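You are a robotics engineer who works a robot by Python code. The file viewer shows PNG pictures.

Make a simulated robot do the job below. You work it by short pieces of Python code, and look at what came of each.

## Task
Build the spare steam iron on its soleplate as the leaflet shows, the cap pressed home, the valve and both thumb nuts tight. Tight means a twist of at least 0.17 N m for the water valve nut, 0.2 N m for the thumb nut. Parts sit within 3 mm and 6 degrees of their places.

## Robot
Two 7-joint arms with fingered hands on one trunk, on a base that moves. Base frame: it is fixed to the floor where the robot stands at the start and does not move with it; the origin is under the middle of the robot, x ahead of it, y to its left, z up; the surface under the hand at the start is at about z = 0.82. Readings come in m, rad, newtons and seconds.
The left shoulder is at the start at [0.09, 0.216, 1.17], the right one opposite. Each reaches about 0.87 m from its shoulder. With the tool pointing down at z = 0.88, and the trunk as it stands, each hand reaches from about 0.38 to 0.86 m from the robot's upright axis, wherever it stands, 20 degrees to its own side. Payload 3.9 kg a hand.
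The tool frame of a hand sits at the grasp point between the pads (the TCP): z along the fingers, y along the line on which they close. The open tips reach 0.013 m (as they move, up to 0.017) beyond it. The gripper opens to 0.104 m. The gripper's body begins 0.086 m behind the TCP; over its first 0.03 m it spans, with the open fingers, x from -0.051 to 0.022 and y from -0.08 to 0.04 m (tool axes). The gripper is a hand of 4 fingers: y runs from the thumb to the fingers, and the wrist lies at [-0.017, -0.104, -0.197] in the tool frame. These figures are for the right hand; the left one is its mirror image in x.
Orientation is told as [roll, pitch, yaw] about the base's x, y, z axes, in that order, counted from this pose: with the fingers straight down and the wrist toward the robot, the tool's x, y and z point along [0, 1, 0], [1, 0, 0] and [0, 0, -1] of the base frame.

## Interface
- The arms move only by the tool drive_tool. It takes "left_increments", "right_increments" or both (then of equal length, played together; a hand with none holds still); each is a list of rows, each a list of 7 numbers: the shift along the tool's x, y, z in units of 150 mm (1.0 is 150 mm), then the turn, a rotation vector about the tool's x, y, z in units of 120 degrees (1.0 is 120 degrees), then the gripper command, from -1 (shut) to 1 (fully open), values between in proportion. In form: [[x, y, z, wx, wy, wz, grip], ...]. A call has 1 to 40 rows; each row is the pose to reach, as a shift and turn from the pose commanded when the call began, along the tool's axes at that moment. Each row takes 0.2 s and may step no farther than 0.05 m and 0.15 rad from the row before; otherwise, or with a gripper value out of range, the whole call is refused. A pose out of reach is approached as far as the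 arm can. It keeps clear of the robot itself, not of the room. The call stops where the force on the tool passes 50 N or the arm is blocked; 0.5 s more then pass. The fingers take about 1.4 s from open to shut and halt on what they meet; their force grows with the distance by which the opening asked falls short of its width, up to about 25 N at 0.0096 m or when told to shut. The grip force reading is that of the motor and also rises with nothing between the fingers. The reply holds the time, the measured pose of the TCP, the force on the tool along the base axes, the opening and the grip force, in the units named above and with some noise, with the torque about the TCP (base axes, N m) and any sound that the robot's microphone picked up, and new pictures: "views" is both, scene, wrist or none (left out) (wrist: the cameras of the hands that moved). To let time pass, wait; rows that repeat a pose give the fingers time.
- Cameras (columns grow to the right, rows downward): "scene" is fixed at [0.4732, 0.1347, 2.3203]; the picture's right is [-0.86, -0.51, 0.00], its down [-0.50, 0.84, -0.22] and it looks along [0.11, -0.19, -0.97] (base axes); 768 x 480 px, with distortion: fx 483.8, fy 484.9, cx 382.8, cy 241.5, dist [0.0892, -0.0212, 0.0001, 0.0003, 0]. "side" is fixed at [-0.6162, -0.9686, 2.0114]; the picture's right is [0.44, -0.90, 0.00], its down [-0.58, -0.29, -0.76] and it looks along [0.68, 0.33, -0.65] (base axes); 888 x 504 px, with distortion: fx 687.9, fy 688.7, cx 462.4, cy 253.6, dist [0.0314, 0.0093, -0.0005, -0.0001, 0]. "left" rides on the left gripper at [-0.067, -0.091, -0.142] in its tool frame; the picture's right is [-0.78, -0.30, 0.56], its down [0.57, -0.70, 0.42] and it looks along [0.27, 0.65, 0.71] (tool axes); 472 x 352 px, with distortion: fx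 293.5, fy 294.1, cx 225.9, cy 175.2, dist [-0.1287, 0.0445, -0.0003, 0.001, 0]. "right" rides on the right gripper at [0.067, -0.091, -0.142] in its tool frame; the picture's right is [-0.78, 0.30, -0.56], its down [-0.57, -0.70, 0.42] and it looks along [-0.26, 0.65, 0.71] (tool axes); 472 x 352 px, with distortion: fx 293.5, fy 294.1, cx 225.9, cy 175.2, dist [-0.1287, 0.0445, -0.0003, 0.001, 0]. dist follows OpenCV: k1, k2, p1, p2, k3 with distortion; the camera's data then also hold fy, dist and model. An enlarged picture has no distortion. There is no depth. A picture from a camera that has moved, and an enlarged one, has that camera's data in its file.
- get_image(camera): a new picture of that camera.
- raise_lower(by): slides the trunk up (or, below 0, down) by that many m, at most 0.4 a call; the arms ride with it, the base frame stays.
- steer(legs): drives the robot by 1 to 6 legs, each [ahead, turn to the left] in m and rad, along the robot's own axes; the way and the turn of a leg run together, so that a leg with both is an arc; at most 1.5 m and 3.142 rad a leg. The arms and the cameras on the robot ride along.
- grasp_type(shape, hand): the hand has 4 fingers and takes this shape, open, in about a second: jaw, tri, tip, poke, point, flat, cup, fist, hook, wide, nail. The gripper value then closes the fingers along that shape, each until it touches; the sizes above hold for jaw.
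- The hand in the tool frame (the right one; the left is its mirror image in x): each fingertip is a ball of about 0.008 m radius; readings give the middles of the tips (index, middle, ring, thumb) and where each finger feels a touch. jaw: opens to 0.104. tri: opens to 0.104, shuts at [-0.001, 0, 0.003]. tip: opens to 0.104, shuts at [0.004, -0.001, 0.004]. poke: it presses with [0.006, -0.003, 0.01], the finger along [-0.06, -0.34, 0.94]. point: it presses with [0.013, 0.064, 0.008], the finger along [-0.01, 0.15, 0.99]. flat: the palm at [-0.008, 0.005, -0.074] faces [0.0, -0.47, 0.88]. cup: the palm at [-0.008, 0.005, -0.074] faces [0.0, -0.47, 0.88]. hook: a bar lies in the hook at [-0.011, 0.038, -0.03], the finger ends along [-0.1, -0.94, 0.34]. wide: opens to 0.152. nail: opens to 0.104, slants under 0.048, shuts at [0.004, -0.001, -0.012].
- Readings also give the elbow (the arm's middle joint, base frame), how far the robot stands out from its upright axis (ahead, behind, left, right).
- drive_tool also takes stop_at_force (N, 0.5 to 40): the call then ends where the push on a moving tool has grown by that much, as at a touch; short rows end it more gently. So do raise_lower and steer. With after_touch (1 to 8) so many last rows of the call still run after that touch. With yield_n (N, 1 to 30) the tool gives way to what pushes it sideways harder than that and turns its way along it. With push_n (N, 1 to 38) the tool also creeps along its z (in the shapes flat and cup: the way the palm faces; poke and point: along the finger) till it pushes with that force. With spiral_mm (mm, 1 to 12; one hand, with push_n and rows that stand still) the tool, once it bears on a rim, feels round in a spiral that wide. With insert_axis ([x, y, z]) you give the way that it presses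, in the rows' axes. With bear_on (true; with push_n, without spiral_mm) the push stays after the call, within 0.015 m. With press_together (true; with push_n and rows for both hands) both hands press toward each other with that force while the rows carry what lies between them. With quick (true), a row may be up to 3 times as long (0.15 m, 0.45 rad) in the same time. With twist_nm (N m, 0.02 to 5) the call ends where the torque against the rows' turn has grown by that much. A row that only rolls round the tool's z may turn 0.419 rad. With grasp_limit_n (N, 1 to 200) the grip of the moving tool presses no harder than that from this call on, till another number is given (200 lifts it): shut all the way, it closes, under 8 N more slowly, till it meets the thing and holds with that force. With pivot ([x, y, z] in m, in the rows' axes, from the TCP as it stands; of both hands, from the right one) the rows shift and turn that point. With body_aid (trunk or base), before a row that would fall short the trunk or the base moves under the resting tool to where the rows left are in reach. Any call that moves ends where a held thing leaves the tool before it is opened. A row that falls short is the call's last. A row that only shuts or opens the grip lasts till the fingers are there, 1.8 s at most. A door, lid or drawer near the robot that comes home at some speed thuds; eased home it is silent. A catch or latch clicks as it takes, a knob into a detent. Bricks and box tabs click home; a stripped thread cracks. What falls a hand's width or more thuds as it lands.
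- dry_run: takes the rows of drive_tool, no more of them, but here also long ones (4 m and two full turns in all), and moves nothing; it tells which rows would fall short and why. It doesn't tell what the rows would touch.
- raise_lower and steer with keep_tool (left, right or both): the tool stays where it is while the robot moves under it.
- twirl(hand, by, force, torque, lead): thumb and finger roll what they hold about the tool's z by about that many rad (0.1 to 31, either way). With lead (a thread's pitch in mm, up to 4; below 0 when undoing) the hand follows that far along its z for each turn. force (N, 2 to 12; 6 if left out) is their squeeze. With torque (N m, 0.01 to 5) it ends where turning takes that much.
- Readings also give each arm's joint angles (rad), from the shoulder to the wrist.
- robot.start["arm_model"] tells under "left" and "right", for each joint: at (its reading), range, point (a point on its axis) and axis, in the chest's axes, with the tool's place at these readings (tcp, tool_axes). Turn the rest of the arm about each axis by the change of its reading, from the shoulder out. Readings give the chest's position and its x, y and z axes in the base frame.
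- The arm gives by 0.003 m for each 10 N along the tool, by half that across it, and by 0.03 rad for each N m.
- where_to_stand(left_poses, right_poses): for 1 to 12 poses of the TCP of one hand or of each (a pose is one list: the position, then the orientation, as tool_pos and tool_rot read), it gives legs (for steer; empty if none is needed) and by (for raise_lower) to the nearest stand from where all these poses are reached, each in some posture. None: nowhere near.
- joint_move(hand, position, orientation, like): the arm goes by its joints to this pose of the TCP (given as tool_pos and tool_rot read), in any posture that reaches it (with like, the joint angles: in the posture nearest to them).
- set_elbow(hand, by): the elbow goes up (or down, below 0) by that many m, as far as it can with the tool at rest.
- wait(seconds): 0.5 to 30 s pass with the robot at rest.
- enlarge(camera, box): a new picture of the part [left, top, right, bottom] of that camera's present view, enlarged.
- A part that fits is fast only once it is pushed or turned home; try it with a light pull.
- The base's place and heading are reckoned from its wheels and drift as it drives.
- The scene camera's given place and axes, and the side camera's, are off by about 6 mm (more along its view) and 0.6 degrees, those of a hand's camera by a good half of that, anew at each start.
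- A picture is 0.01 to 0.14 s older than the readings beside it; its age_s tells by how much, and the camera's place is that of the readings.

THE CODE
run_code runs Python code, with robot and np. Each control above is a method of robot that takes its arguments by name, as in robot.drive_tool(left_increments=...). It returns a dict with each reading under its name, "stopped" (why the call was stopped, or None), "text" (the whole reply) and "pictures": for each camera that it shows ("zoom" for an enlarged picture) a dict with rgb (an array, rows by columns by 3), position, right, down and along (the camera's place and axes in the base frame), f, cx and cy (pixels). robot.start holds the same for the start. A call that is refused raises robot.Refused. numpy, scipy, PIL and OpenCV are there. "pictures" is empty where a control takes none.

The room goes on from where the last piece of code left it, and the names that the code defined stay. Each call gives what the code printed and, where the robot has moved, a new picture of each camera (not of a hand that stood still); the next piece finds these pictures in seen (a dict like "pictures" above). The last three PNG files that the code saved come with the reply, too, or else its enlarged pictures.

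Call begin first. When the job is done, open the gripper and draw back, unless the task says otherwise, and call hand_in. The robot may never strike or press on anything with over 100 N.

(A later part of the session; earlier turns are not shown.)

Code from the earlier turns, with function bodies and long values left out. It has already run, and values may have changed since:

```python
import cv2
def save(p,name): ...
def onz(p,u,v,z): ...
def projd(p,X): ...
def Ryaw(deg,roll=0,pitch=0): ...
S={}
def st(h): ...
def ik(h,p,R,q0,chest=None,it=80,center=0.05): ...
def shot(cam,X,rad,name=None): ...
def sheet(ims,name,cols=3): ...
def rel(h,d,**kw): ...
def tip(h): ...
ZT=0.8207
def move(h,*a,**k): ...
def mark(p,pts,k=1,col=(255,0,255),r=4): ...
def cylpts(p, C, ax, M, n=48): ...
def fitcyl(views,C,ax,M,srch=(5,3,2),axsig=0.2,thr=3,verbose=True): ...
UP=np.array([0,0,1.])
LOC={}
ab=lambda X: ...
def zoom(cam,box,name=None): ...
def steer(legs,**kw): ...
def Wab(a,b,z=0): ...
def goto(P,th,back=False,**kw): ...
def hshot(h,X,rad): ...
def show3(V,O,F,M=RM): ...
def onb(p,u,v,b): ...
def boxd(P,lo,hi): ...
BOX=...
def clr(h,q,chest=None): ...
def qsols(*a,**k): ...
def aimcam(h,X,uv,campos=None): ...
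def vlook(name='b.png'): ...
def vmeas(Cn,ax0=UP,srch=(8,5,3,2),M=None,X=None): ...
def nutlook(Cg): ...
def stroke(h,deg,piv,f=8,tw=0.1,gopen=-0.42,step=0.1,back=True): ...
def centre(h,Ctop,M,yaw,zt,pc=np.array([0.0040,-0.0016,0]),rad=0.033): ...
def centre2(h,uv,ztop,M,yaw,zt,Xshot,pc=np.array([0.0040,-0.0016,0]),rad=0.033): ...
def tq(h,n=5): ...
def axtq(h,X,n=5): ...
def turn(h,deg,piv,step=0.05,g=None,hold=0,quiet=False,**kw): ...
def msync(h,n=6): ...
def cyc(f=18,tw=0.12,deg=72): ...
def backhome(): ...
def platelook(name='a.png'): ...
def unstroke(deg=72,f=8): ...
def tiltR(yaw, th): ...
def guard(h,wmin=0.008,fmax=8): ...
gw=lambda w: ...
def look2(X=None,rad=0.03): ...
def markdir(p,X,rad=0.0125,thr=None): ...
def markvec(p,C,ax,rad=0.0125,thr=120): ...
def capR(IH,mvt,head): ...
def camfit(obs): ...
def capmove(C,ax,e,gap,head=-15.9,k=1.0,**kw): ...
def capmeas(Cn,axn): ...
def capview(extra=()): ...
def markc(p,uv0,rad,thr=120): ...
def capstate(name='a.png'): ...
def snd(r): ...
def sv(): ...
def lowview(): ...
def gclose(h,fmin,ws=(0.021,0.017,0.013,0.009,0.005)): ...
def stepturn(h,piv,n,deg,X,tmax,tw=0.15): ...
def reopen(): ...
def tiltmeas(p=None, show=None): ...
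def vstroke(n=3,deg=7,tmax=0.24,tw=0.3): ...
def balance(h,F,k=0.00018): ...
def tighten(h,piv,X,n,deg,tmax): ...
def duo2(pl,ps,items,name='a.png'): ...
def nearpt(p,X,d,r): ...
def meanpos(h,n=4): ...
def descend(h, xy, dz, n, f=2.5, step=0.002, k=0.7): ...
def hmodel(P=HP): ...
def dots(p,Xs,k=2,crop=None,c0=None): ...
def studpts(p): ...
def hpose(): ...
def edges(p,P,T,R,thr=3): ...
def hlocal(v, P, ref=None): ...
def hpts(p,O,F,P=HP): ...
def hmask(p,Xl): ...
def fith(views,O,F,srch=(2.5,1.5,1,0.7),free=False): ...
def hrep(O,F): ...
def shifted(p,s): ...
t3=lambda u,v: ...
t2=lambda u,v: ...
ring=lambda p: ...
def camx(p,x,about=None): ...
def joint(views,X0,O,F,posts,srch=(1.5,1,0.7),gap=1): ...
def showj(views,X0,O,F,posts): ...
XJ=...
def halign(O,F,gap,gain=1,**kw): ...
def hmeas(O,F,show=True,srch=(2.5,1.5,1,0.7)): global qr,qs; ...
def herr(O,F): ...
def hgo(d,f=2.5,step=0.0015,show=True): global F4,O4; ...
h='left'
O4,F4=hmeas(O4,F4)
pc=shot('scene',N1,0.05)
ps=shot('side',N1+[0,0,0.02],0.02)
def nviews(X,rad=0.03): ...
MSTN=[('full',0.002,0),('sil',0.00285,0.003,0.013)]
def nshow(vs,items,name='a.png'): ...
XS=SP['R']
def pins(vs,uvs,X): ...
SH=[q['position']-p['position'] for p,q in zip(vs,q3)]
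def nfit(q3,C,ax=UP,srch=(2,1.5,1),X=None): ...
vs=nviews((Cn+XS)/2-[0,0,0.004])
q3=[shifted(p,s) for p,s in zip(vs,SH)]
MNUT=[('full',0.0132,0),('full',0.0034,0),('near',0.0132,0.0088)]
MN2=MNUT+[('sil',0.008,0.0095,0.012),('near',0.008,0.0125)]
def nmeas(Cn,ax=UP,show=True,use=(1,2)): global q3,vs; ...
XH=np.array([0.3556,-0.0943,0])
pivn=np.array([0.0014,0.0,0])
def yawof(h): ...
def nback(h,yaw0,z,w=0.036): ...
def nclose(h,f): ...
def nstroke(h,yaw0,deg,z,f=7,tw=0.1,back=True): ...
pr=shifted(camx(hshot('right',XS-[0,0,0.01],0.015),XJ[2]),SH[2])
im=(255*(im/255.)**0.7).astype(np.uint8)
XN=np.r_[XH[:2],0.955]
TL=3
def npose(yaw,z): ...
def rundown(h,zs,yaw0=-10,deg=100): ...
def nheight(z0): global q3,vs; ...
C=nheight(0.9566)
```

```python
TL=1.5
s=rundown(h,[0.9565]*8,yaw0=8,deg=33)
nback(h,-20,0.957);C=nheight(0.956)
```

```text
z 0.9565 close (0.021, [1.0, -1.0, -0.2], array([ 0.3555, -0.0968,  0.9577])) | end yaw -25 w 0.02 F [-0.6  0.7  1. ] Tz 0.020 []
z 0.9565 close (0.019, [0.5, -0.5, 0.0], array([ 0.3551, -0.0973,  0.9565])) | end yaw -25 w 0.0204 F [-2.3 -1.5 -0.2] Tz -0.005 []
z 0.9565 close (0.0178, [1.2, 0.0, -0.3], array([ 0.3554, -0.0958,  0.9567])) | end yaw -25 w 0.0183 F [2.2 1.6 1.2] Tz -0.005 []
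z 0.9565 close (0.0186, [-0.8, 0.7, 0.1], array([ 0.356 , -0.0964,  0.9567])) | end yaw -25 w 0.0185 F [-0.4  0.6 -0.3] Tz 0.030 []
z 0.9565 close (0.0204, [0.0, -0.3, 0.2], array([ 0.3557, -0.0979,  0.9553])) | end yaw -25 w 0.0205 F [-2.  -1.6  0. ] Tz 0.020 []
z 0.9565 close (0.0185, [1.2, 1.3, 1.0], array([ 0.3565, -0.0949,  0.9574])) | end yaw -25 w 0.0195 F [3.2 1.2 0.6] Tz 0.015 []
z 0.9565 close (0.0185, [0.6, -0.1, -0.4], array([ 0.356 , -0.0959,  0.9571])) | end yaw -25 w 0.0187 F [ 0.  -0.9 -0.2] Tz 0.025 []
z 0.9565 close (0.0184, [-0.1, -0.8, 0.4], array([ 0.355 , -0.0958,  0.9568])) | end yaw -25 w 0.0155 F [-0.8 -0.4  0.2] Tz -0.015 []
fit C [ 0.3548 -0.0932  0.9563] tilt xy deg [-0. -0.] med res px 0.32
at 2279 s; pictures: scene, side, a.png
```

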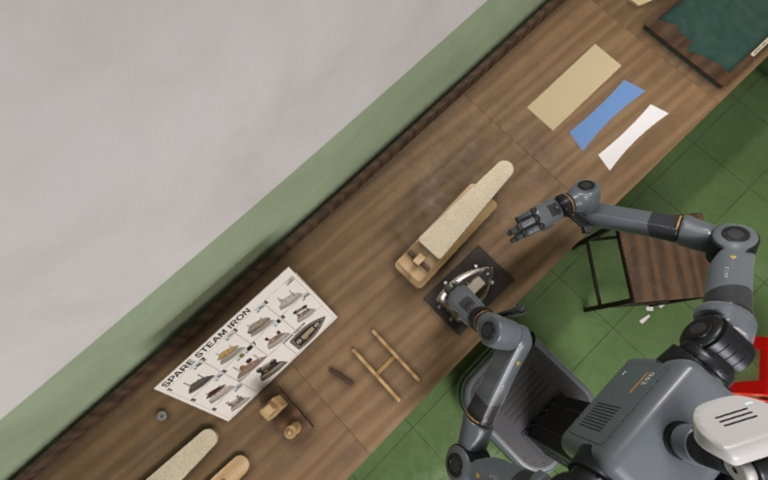

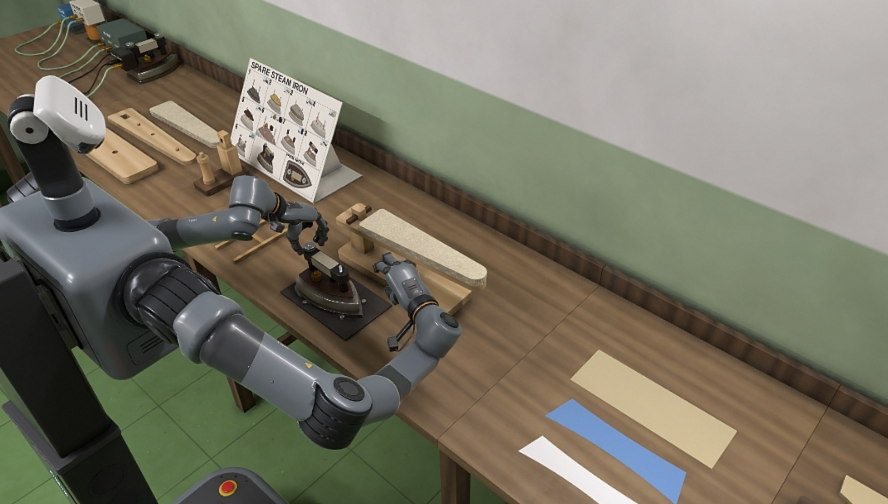

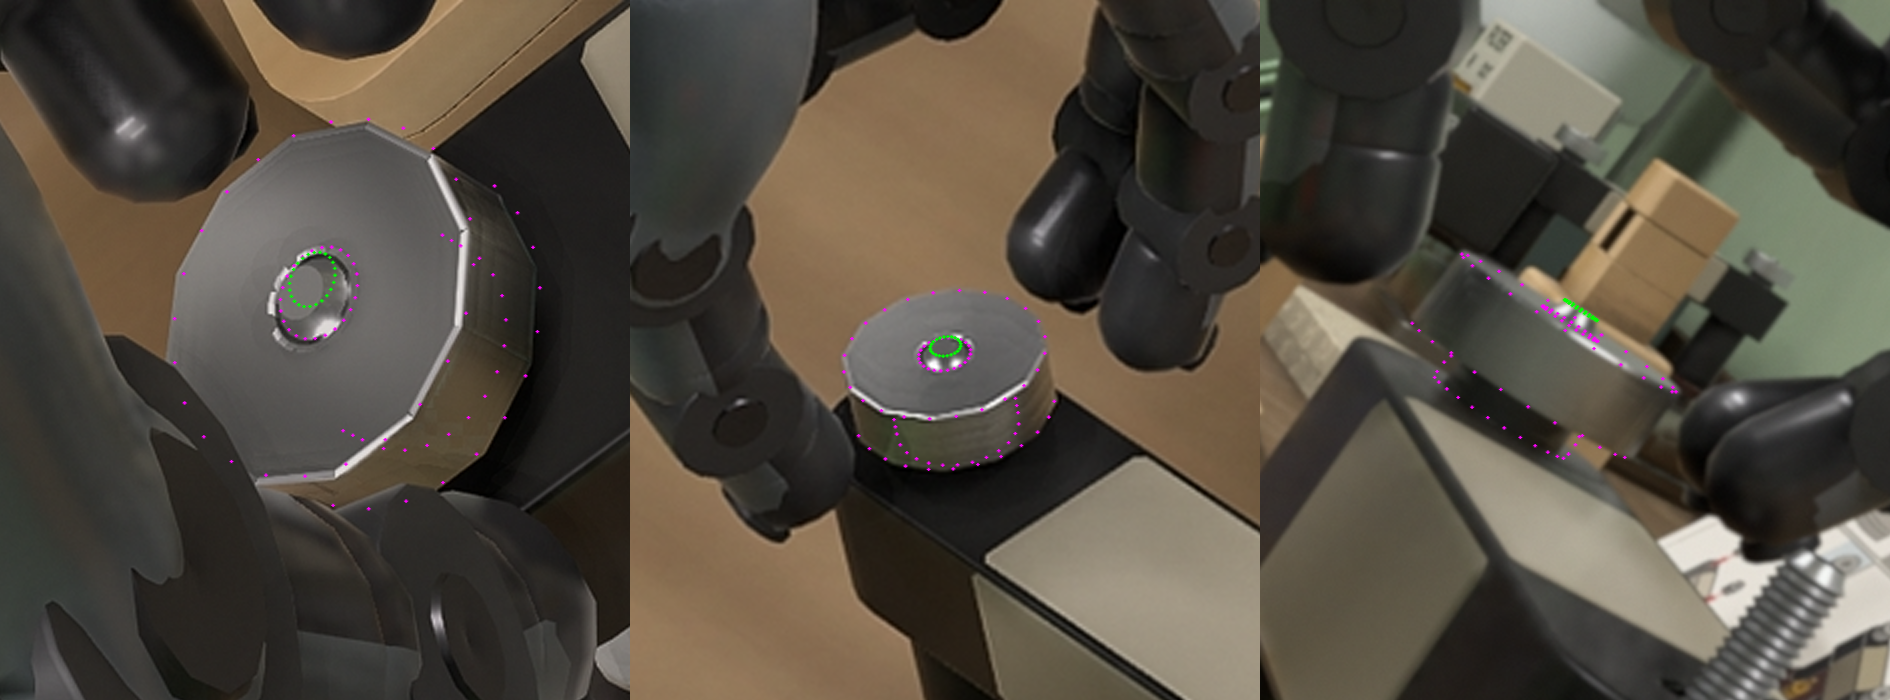

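```python
def rundown(h,zs,yaw0=-10,deg=100):
    for i,z in enumerate(zs):
        r=nstroke(h,yaw0,deg,z)
        if r['stopped'] or abs(S[h+'_ft_force'][2])>5 or tq(h,2)[0][2]>0.075:tip(h);return True
    return False
s=rundown(h,[0.956]*10,yaw0=8,deg=33);print(s)
nback(h,-20,0.957);C=nheight(0.9555)
```

```text
z 0.956 close (0.0191, [0.4, 0.2, 0.0], array([ 0.354 , -0.0956,  0.9556])) | end yaw -25 w 0.0146 F [1.6 2.2 0.6] Tz 0.025 []
z 0.956 close (0.0184, [1.5, -0.1, -0.3], array([ 0.3554, -0.097 ,  0.9554])) | end yaw -25 w 0.0138 F [-2.8 -1.5  1.6] Tz 0.025 []
z 0.956 close (0.0174, [0.7, 0.4, 0.5], array([ 0.3545, -0.0964,  0.956 ])) | end yaw -25 w 0.0149 F [-2.2  0.2  0.6] Tz -0.015 []
z 0.956 close (0.0167, [1.6, -0.6, 0.3], array([ 0.3558, -0.0975,  0.9553])) | end yaw -25 w 0.0137 F [-1.  -2.6  0.4] Tz 0.015 []
z 0.956 close (0.0189, [1.6, 0.0, 0.0], array([ 0.3568, -0.0967,  0.9562])) | end yaw -25 w 0.0164 F [3.  0.4 0.8] Tz 0.035 []
z 0.956 close (0.0191, [0.6, -0.2, 0.3], array([ 0.3564, -0.0968,  0.9574])) | end yaw -25 w 0.0186 F [ 1.4 -0.   0.9] Tz 0.055 []
z 0.956 close (0.0193, [0.7, -0.6, 0.0], array([ 0.3552, -0.0956,  0.9559])) | end yaw -25 w 0.0193 F [ 0.5 -1.8  0.2] Tz 0.020 []
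 tips [[-0.0082, 0.0161, 0.0043], [0.0109, 0.0159, 0.0034], [0.0294, -0.0051, -0.0626], [0.0003, -0.0206, 0.0022]] touch [[-0.0055, 0.0108, 0.004], [0.0097, 0.01, 0.0043], None, [0.002, -0.0137, 0.0027]]
True
fit C [ 0.3549 -0.0931  0.9557] tilt xy deg [ 0. -0.] med res px 0.31
at 2335 s; pictures: scene, side, a.png
```

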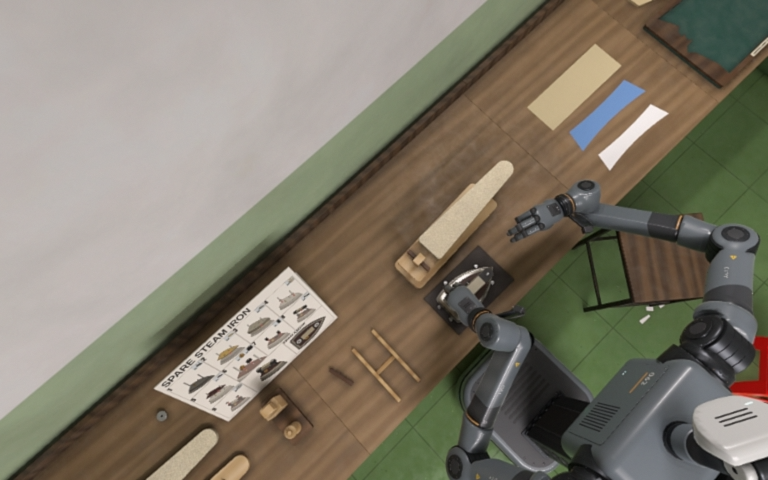

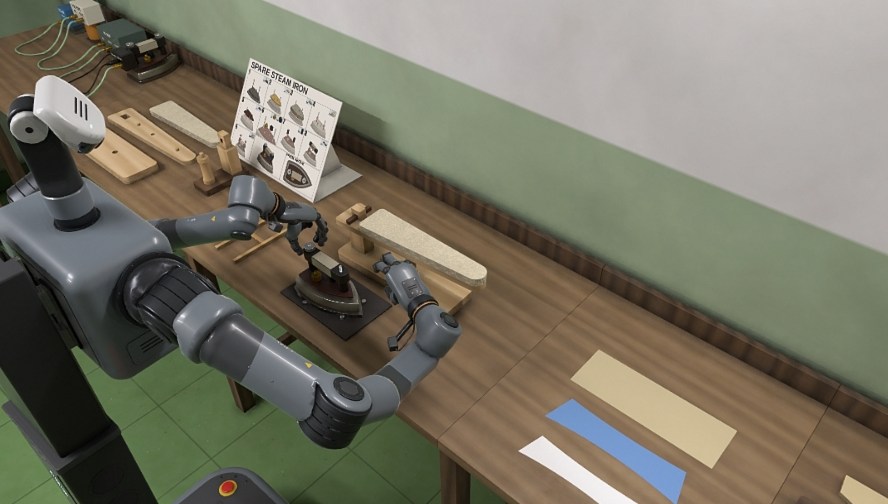

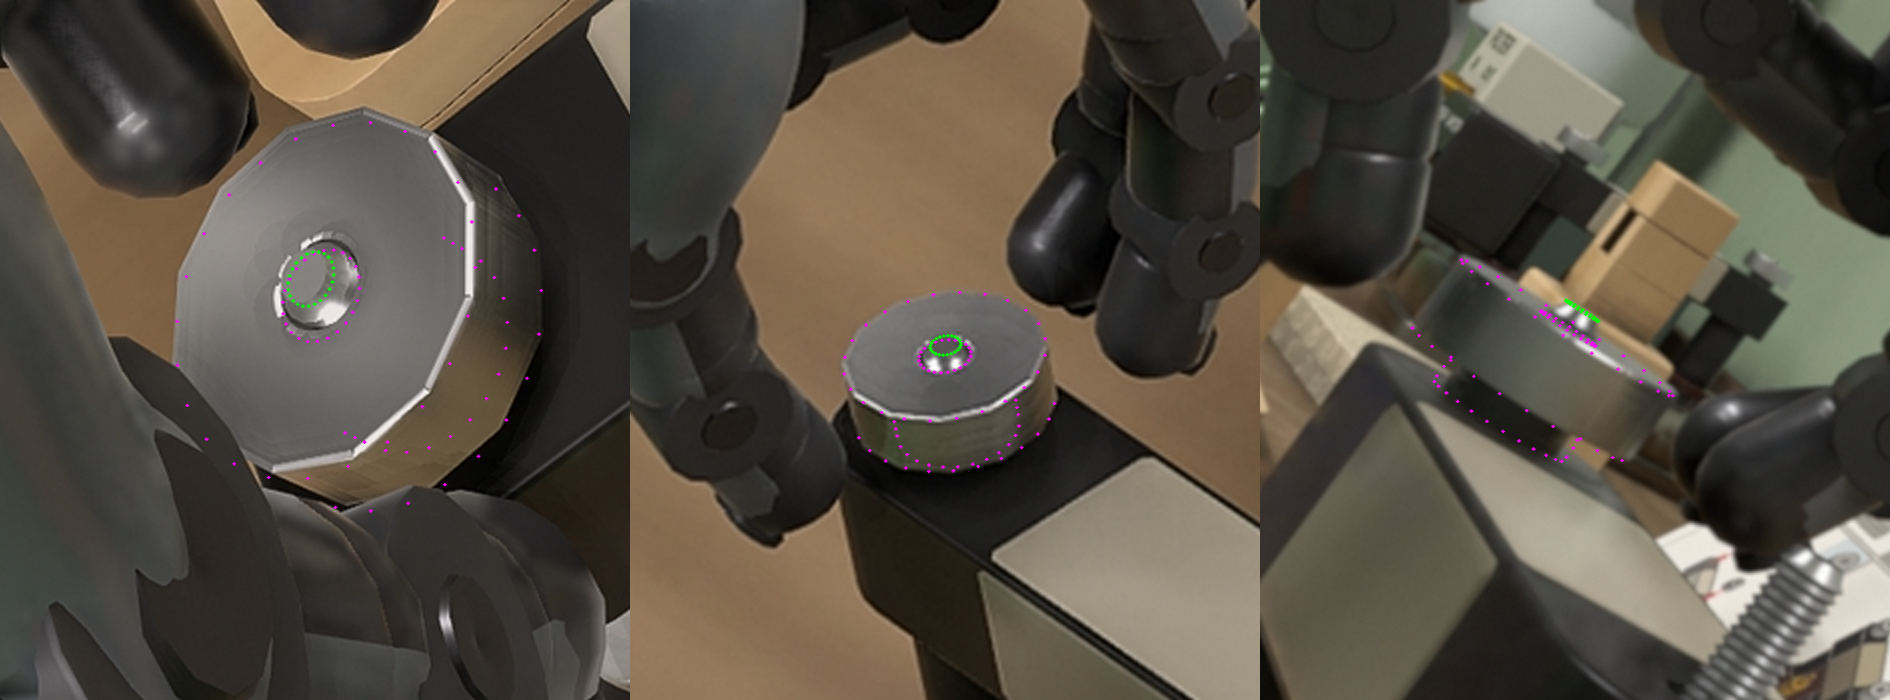

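```python
rel(h,[0,0,0.06],step=0.01,stop_at_force=4)
move(h,Wab(-0.2,-0.05,1.12),Ryaw(-20),g=gw(0.036),via=[(Wab(-0.02,0,1.07),Ryaw(-20))],check=True)
move('right',Wab(0.30,-0.08,1.13),tiltR(30,40),via=[(Wab(0.28,0.0,1.06),tiltR(56,56))],check=True)
print(S['stands out'],S['right_joint angles'],S['right_elbow'],S['left_elbow'])
N2=LOC['nut2']
pc=shot('scene',N2+[-0.1,0,0],0.22);ps=shot('side',Wab(-0.8,0.1,0.85),0.3)
save(mark(pc,projd(pc,np.array([N2,Wab(-0.77,0.24,ZT),Wab(-0.77,0.45,ZT),Wab(-0.8,0.15,ZT),Wab(-0.9,0.15,ZT)])),2),'a.png');save(cv2.resize(ps['rgb'],None,fx=2,fy=2),'b.png')
```

```text
Traceback (most recent call last):
  File "code318", line 2, in <module>
    move(h,Wab(-0.2,-0.05,1.12),Ryaw(-20),g=gw(0.036),via=[(Wab(-0.02,0,1.07),Ryaw(-20))],check=True)
    ~~~~^^^^^^^^^^^^^^^^^^^^^^^^^^^^^^^^^^^^^^^^^^^^^^^^^^^^^^^^^^^^^^^^^^^^^^^^^^^^^^^^^^^^^^^^^^^^^
  File "code35", line 5, in move
    r=_move(h,*a,**k)
  File "code16", line 15, in move
    if not t.startswith('every'): raise Exception(t)
                                  ^^^^^^^^^^^^^^^^^^
Exception: left hand would fall short: row 6, 7 (row 6: joint 4, 6 at its end (1 is at the shoulder); short by 0.006 m and 0.0 rad; another posture of the arm reaches the last pose; with body_aid the robot looks for a place from which the rows are in reach)
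left fingertips at the last pose, as now bent (base frame): [[0.384, 0.08, 1.116], [0.392, 0.098, 1.116], [0.368, 0.128, 1.174], [0.338, 0.107, 1.117]]
at 2338 s; pictures: scene, left, side
```

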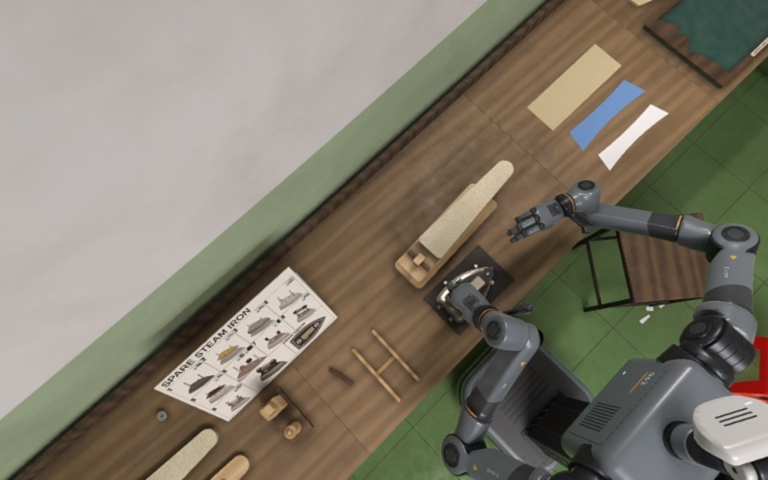

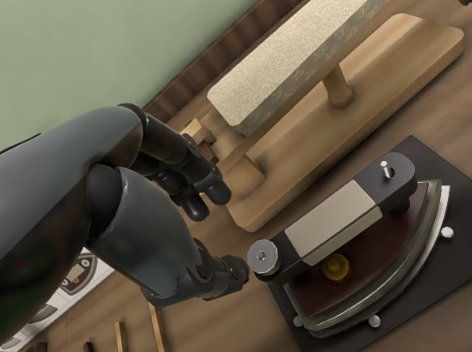

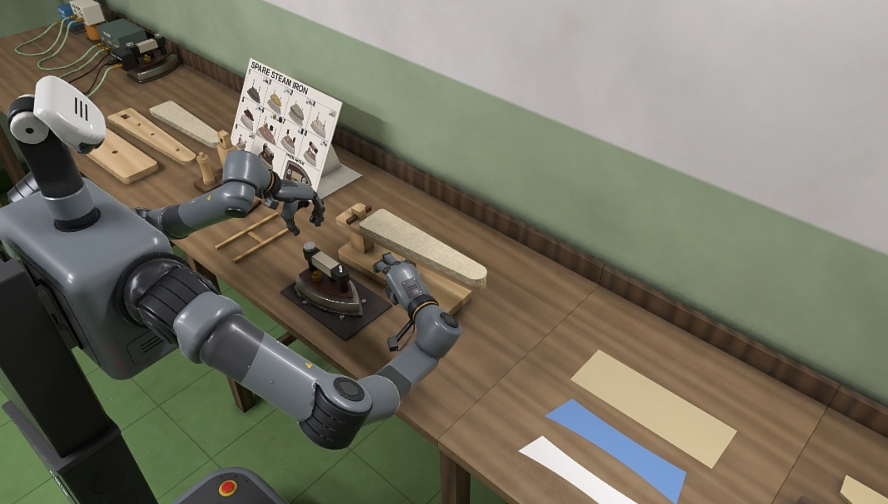

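```python
move(h,Wab(-0.15,0.02,1.07),Ryaw(-35),g=gw(0.036),via=[(Wab(-0.02,0.01,1.05),Ryaw(-25))],check=True)
move('right',Wab(0.28,-0.03,1.10),tiltR(40,45),via=[(Wab(0.27,0.0,1.05),tiltR(56,56))],check=True)
print(S['stands out'],S['right_joint angles'],ab(S['right_elbow']),S['right_elbow'],ab(S['left_elbow']))
N2=LOC['nut2']
pc=shot('scene',N2+[-0.1,0,0],0.22);ps=shot('side',Wab(-0.8,0.1,0.85),0.3)
save(mark(pc,projd(pc,np.array([N2,Wab(-0.77,0.24,ZT),Wab(-0.77,0.45,ZT),Wab(-0.8,0.15,ZT),Wab(-0.9,0.15,ZT)])),2),'a.png');save(cv2.resize(ps['rgb'],None,fx=2,fy=2),'b.png')
```

```text
[0.586, 0.235, 0.456, 0.573] [-0.838, 1.627, 0.333, 2.168, 0.3, 0.599, 0.948] [ 0.5539 -0.4604] [np.float64(-0.23777), np.float64(-0.50392), np.float64(1.2727)] [-0.3411 -0.2973]
at 2342 s; pictures: scene, right, left, side, a.png, b.png
```

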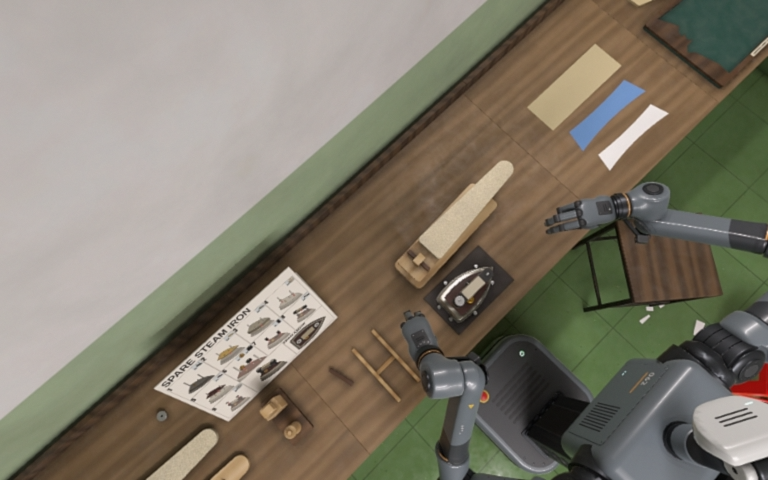

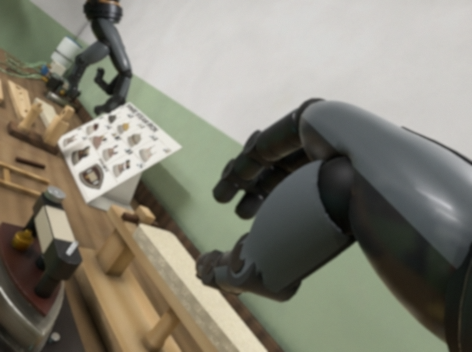

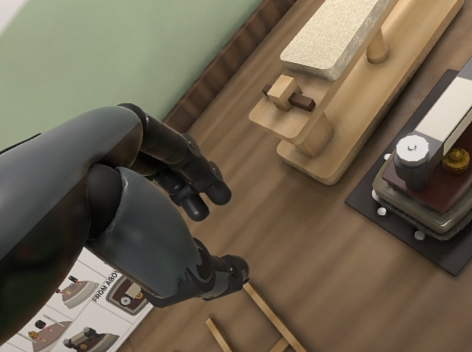

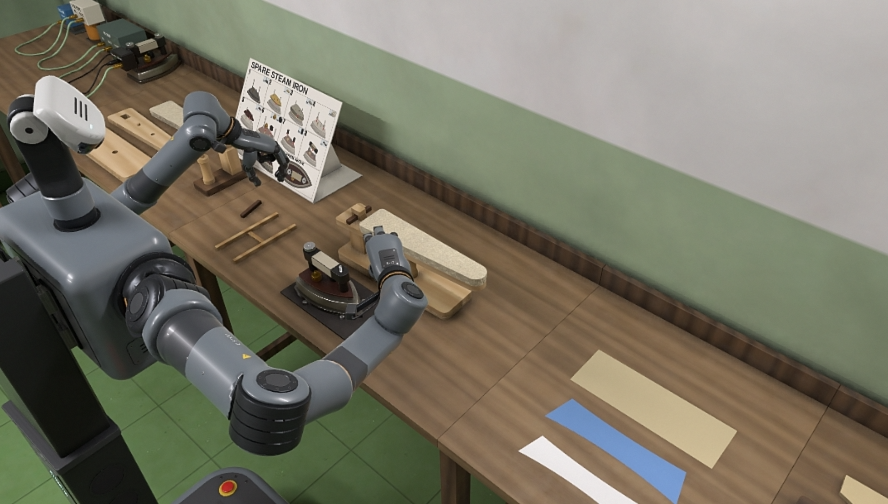

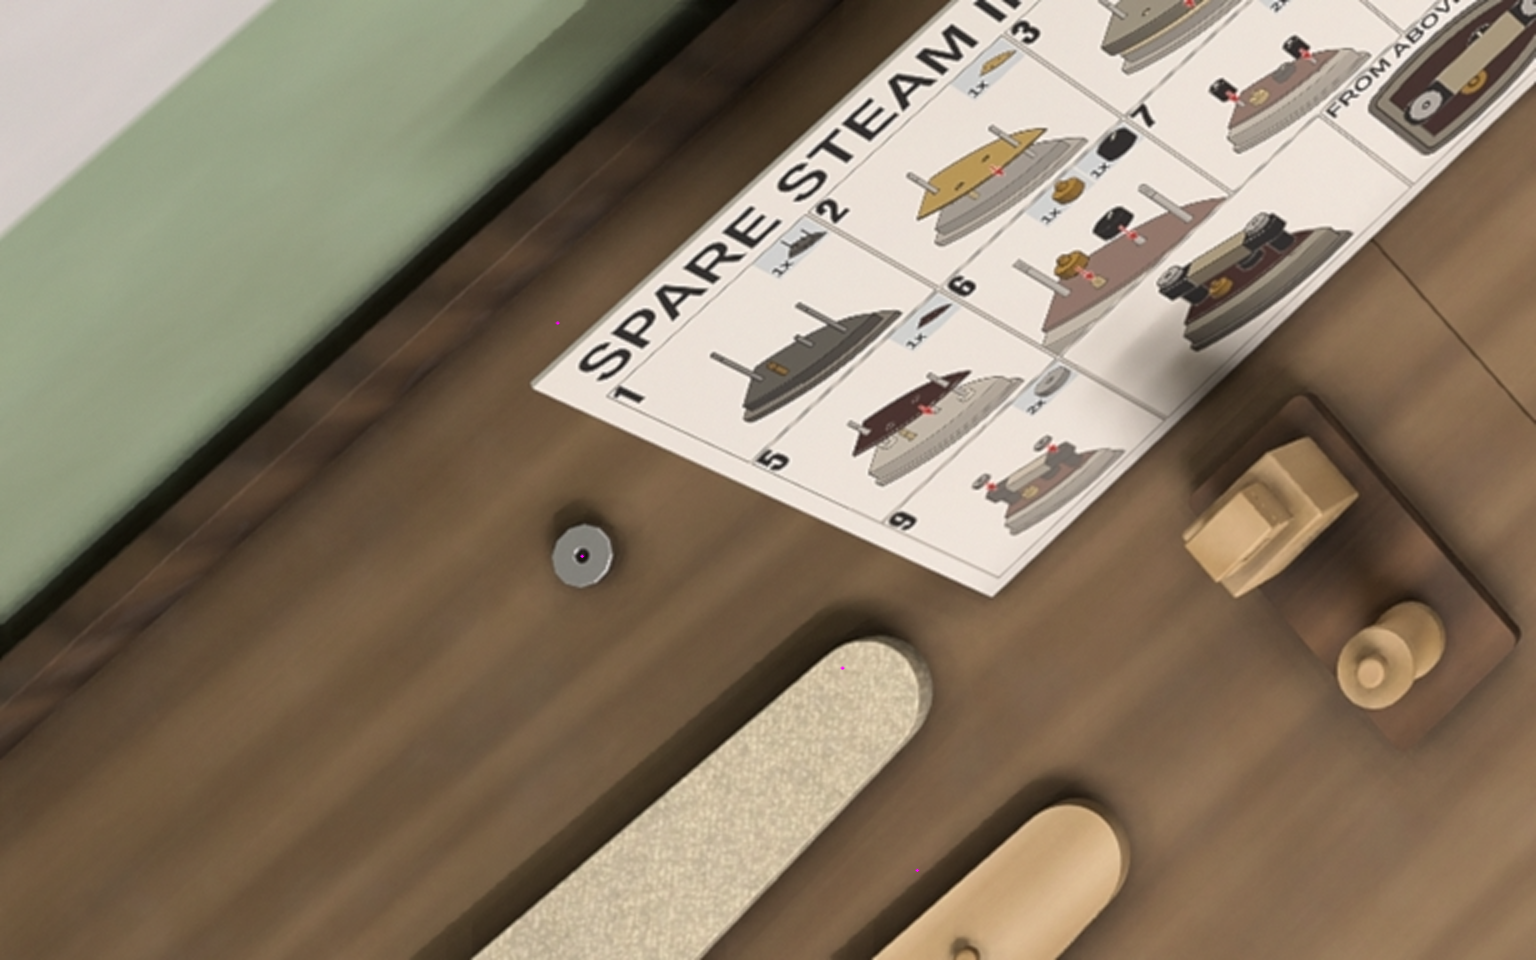

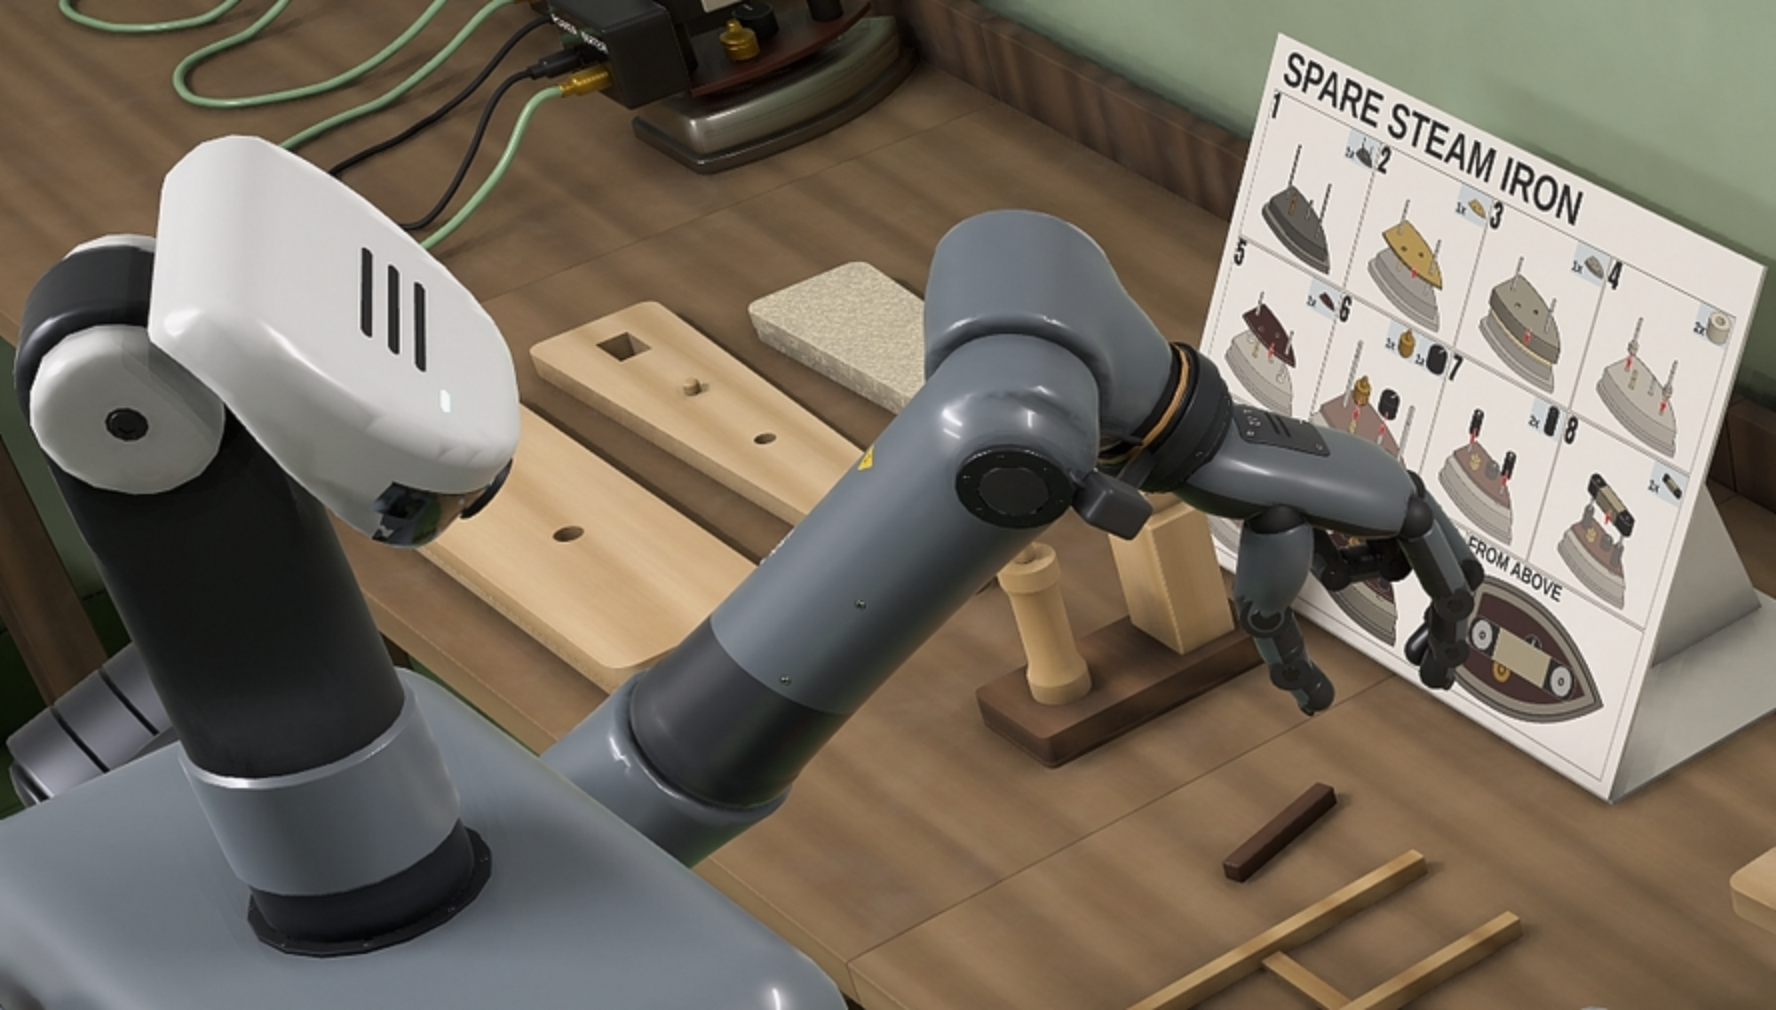

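```python
print(ab(onz(pc,*t2(993,596),ZT)),ab(onz(pc,*t2(533,385),1.10)),ab(onz(pc,*t2(583,556),0.8333)),ab(onz(pc,*t2(1230,520),0.93)))
Tgt=Wab(-0.68,-0.42,0);b=S['robot x, y, heading'];d=Tgt[:2]-b[:2];hd=np.arctan2(d[1],d[0]);print(np.degrees(hd-b[2]),np.linalg.norm(d))
steer([[0,hd-b[2]]])
pl=zoom('left',[0,0,472,352]);pr=zoom('right',[0,0,472,352])
path=np.array([Wab(a,b_,0) for a in np.arange(-0.2,-1.05,-0.1) for b_ in(-0.75,-0.45,-0.18)])
sheet([mark(pl,projd(pl,path),2),mark(pr,projd(pr,path),2)],'a.png',2)
ps=zoom('side',[0,0,444,252]);save(mark(ps,projd(ps,path),2),'b.png')
```

```text
[-0.7004  0.2163] [-0.6933  0.3631] [-0.8206  0.3572] [-0.5746  0.1578]
83.1005558922188 0.7284147745357672
base ab [ 0.0432 -0.496 ] heading 67.14
at 2346 s; pictures: scene, right, left, side, a.png, b.png
```

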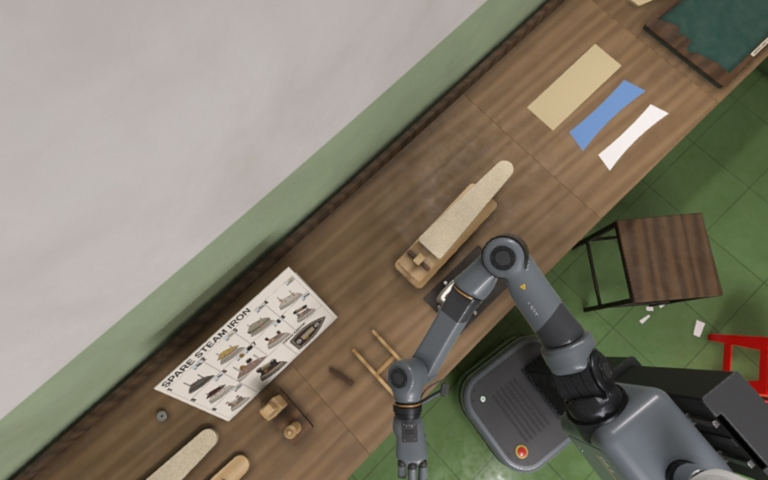

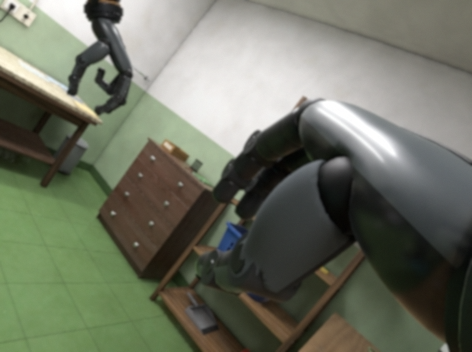

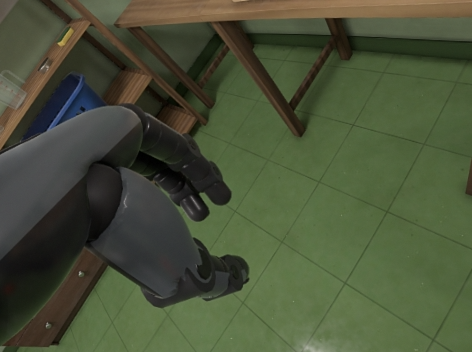

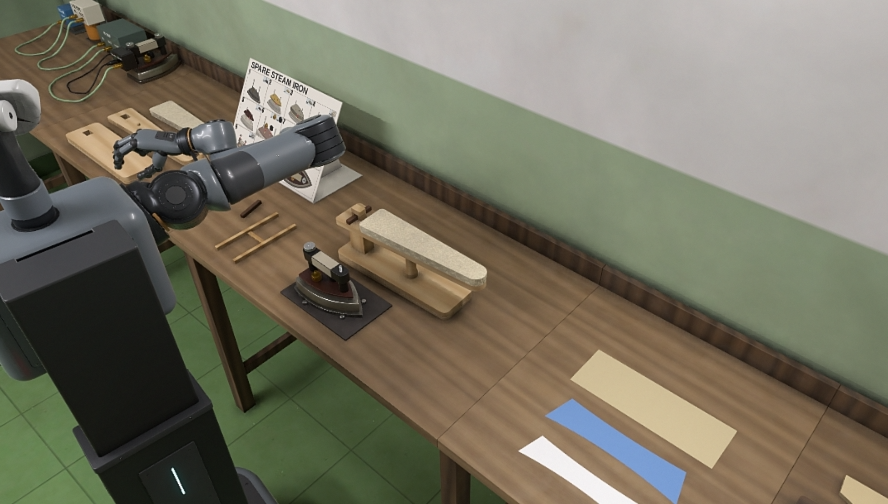

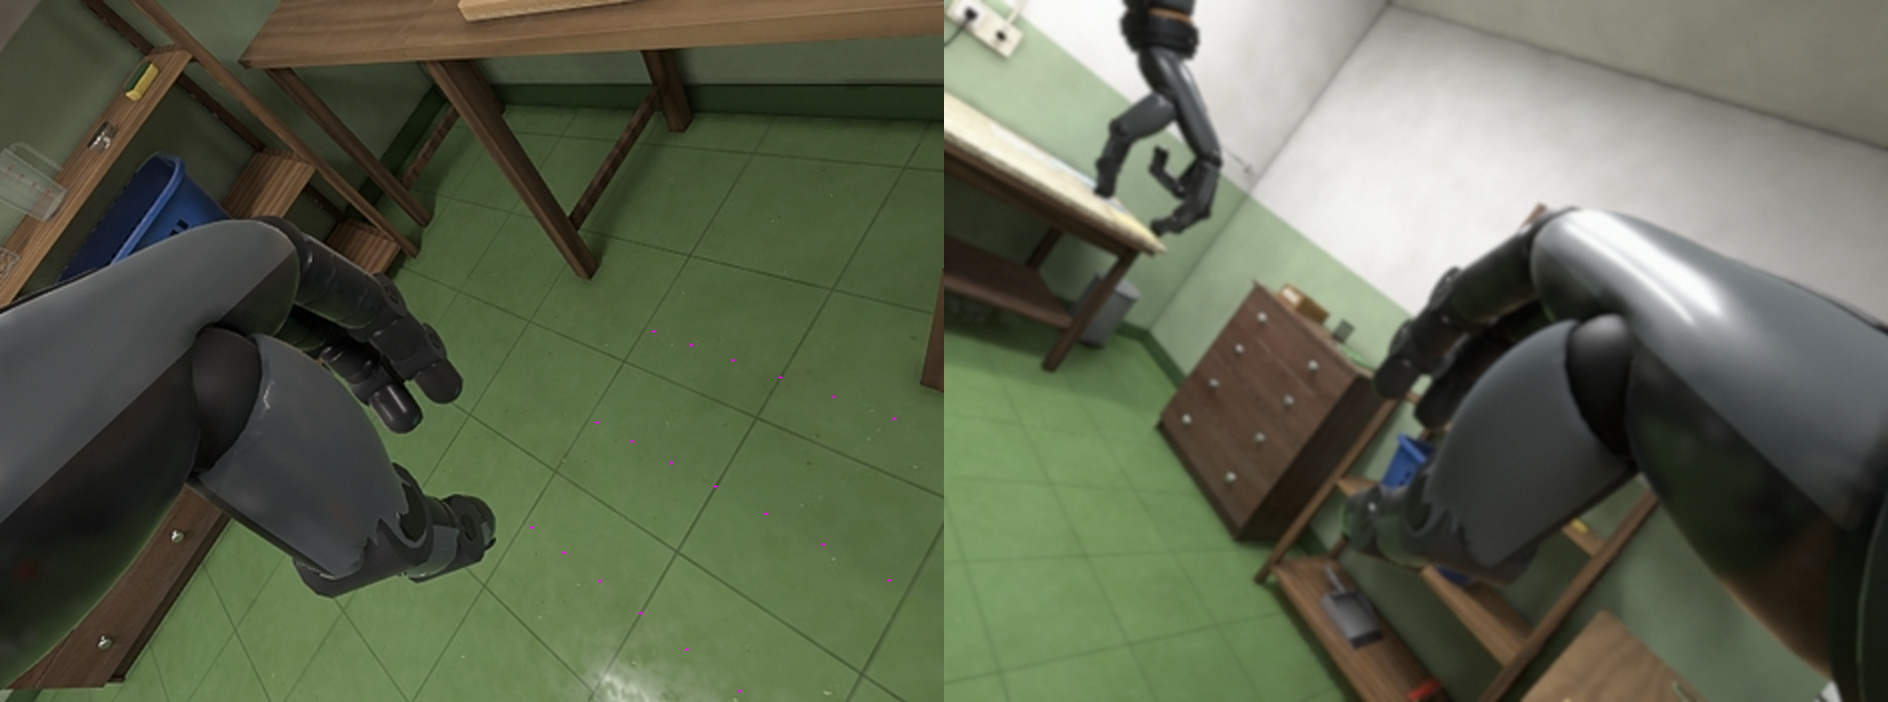

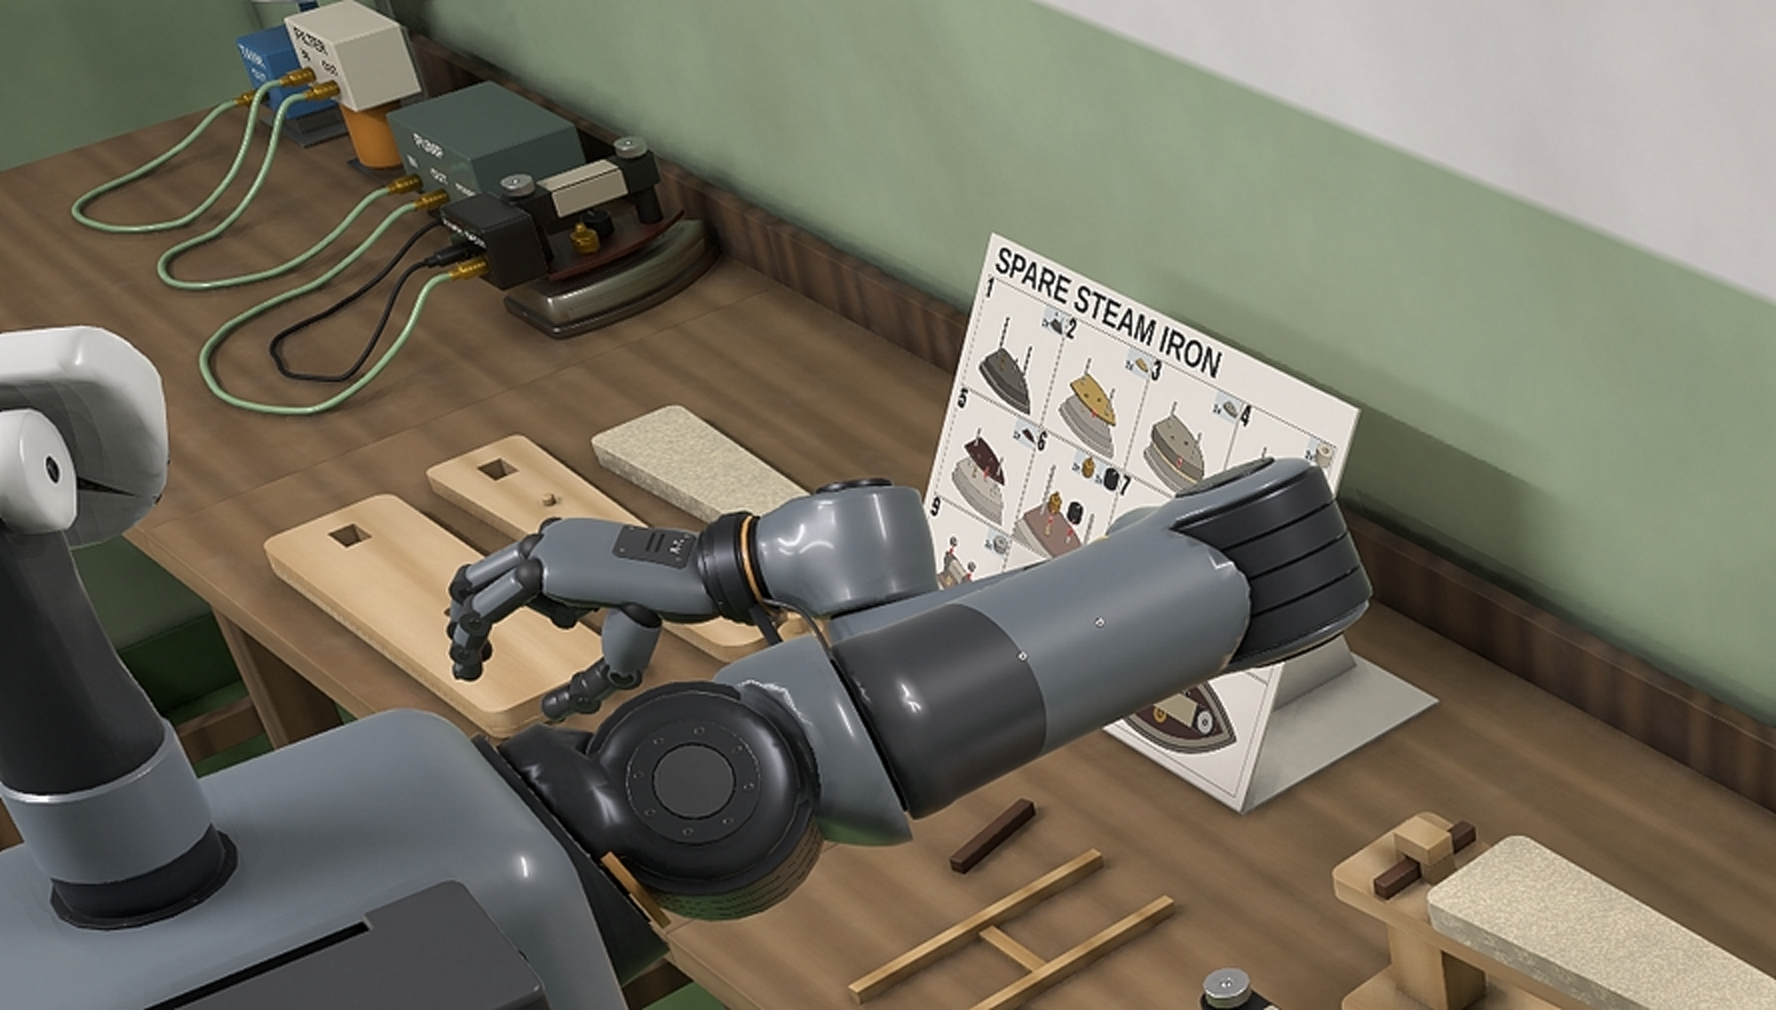

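```python
BOX['leaflet']=([-0.705,0.21,0.8],[-0.285,0.45,1.11]);BOX['pegs']=([-0.62,0.03,0.8],[-0.53,0.2,0.95]);BOX['flat']=([-1.3,-0.1,0.8],[-0.74,0.24,0.86])
goto(Tgt,np.radians(-15.9));msync('left',2);msync('right',2)
q,e,m=ik('left',N2,Ryaw(-22),S['left_joint angles']);print(q.round(2),e,m,clr('left',q));print(clr('right',S['right_joint angles']))
```

```text
legs [[ 0.     0.022]
 [ 0.727  0.   ]
 [ 0.    -1.472]]
base ab [-0.6829 -0.4086] heading -17.88
msync [0.6925 0.6932 1.0694] [ -0.29  -0.06 -37.99]
msync [0.5063 0.3003 1.101 ] [ -0.17 -44.75  37.29]
[ 0.91  0.4  -0.84  0.85  0.61 -0.8   0.57] 3.647417513362364e-16 0.7976436413960384 {'board': 0.688, 'studs': 0.779, 'table': 0.119, 'leaflet': 0.031, 'rail': 0.168, 'wall': 0.165, 'pegs': 0.131, 'flat': 0.089}
{'board': 0.286, 'studs': 0.273, 'table': 0.245, 'leaflet': 0.212, 'rail': 0.541, 'wall': 0.497, 'pegs': 0.281, 'flat': 0.467}
at 2356 s; pictures: scene, right, left, side
```

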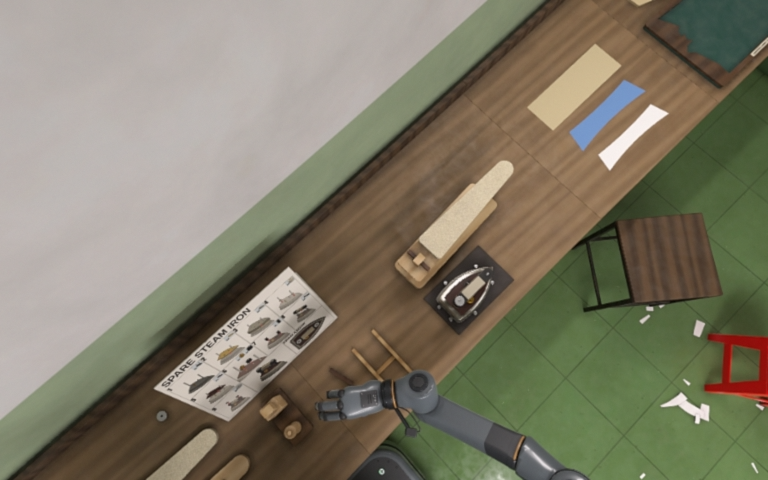

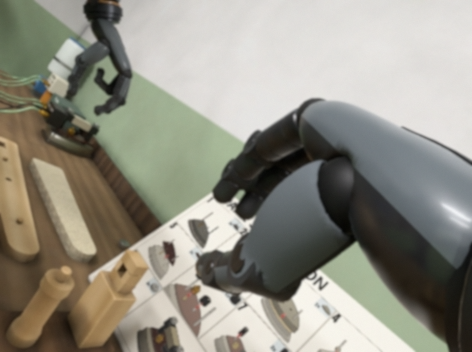

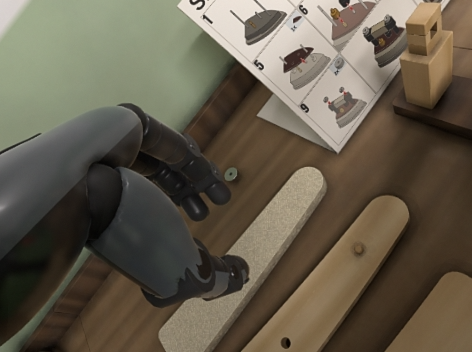

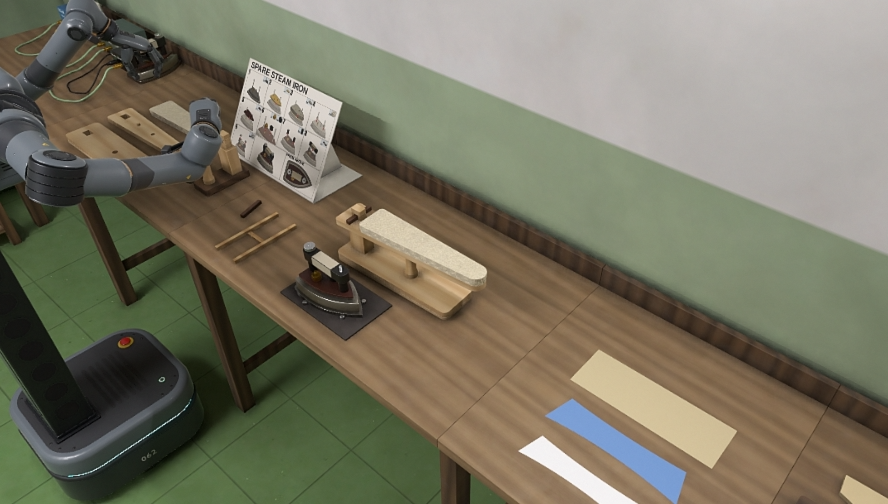

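```python
h='left';LC=Wab(-0.7004,0.2163,ZT)
p=hshot(h,(N2+LC)/2,0.13);save(mark(p,projd(p,np.array([N2,LC])),2),'a.png')
```

```text
at 2356 s; pictures: a.png
```

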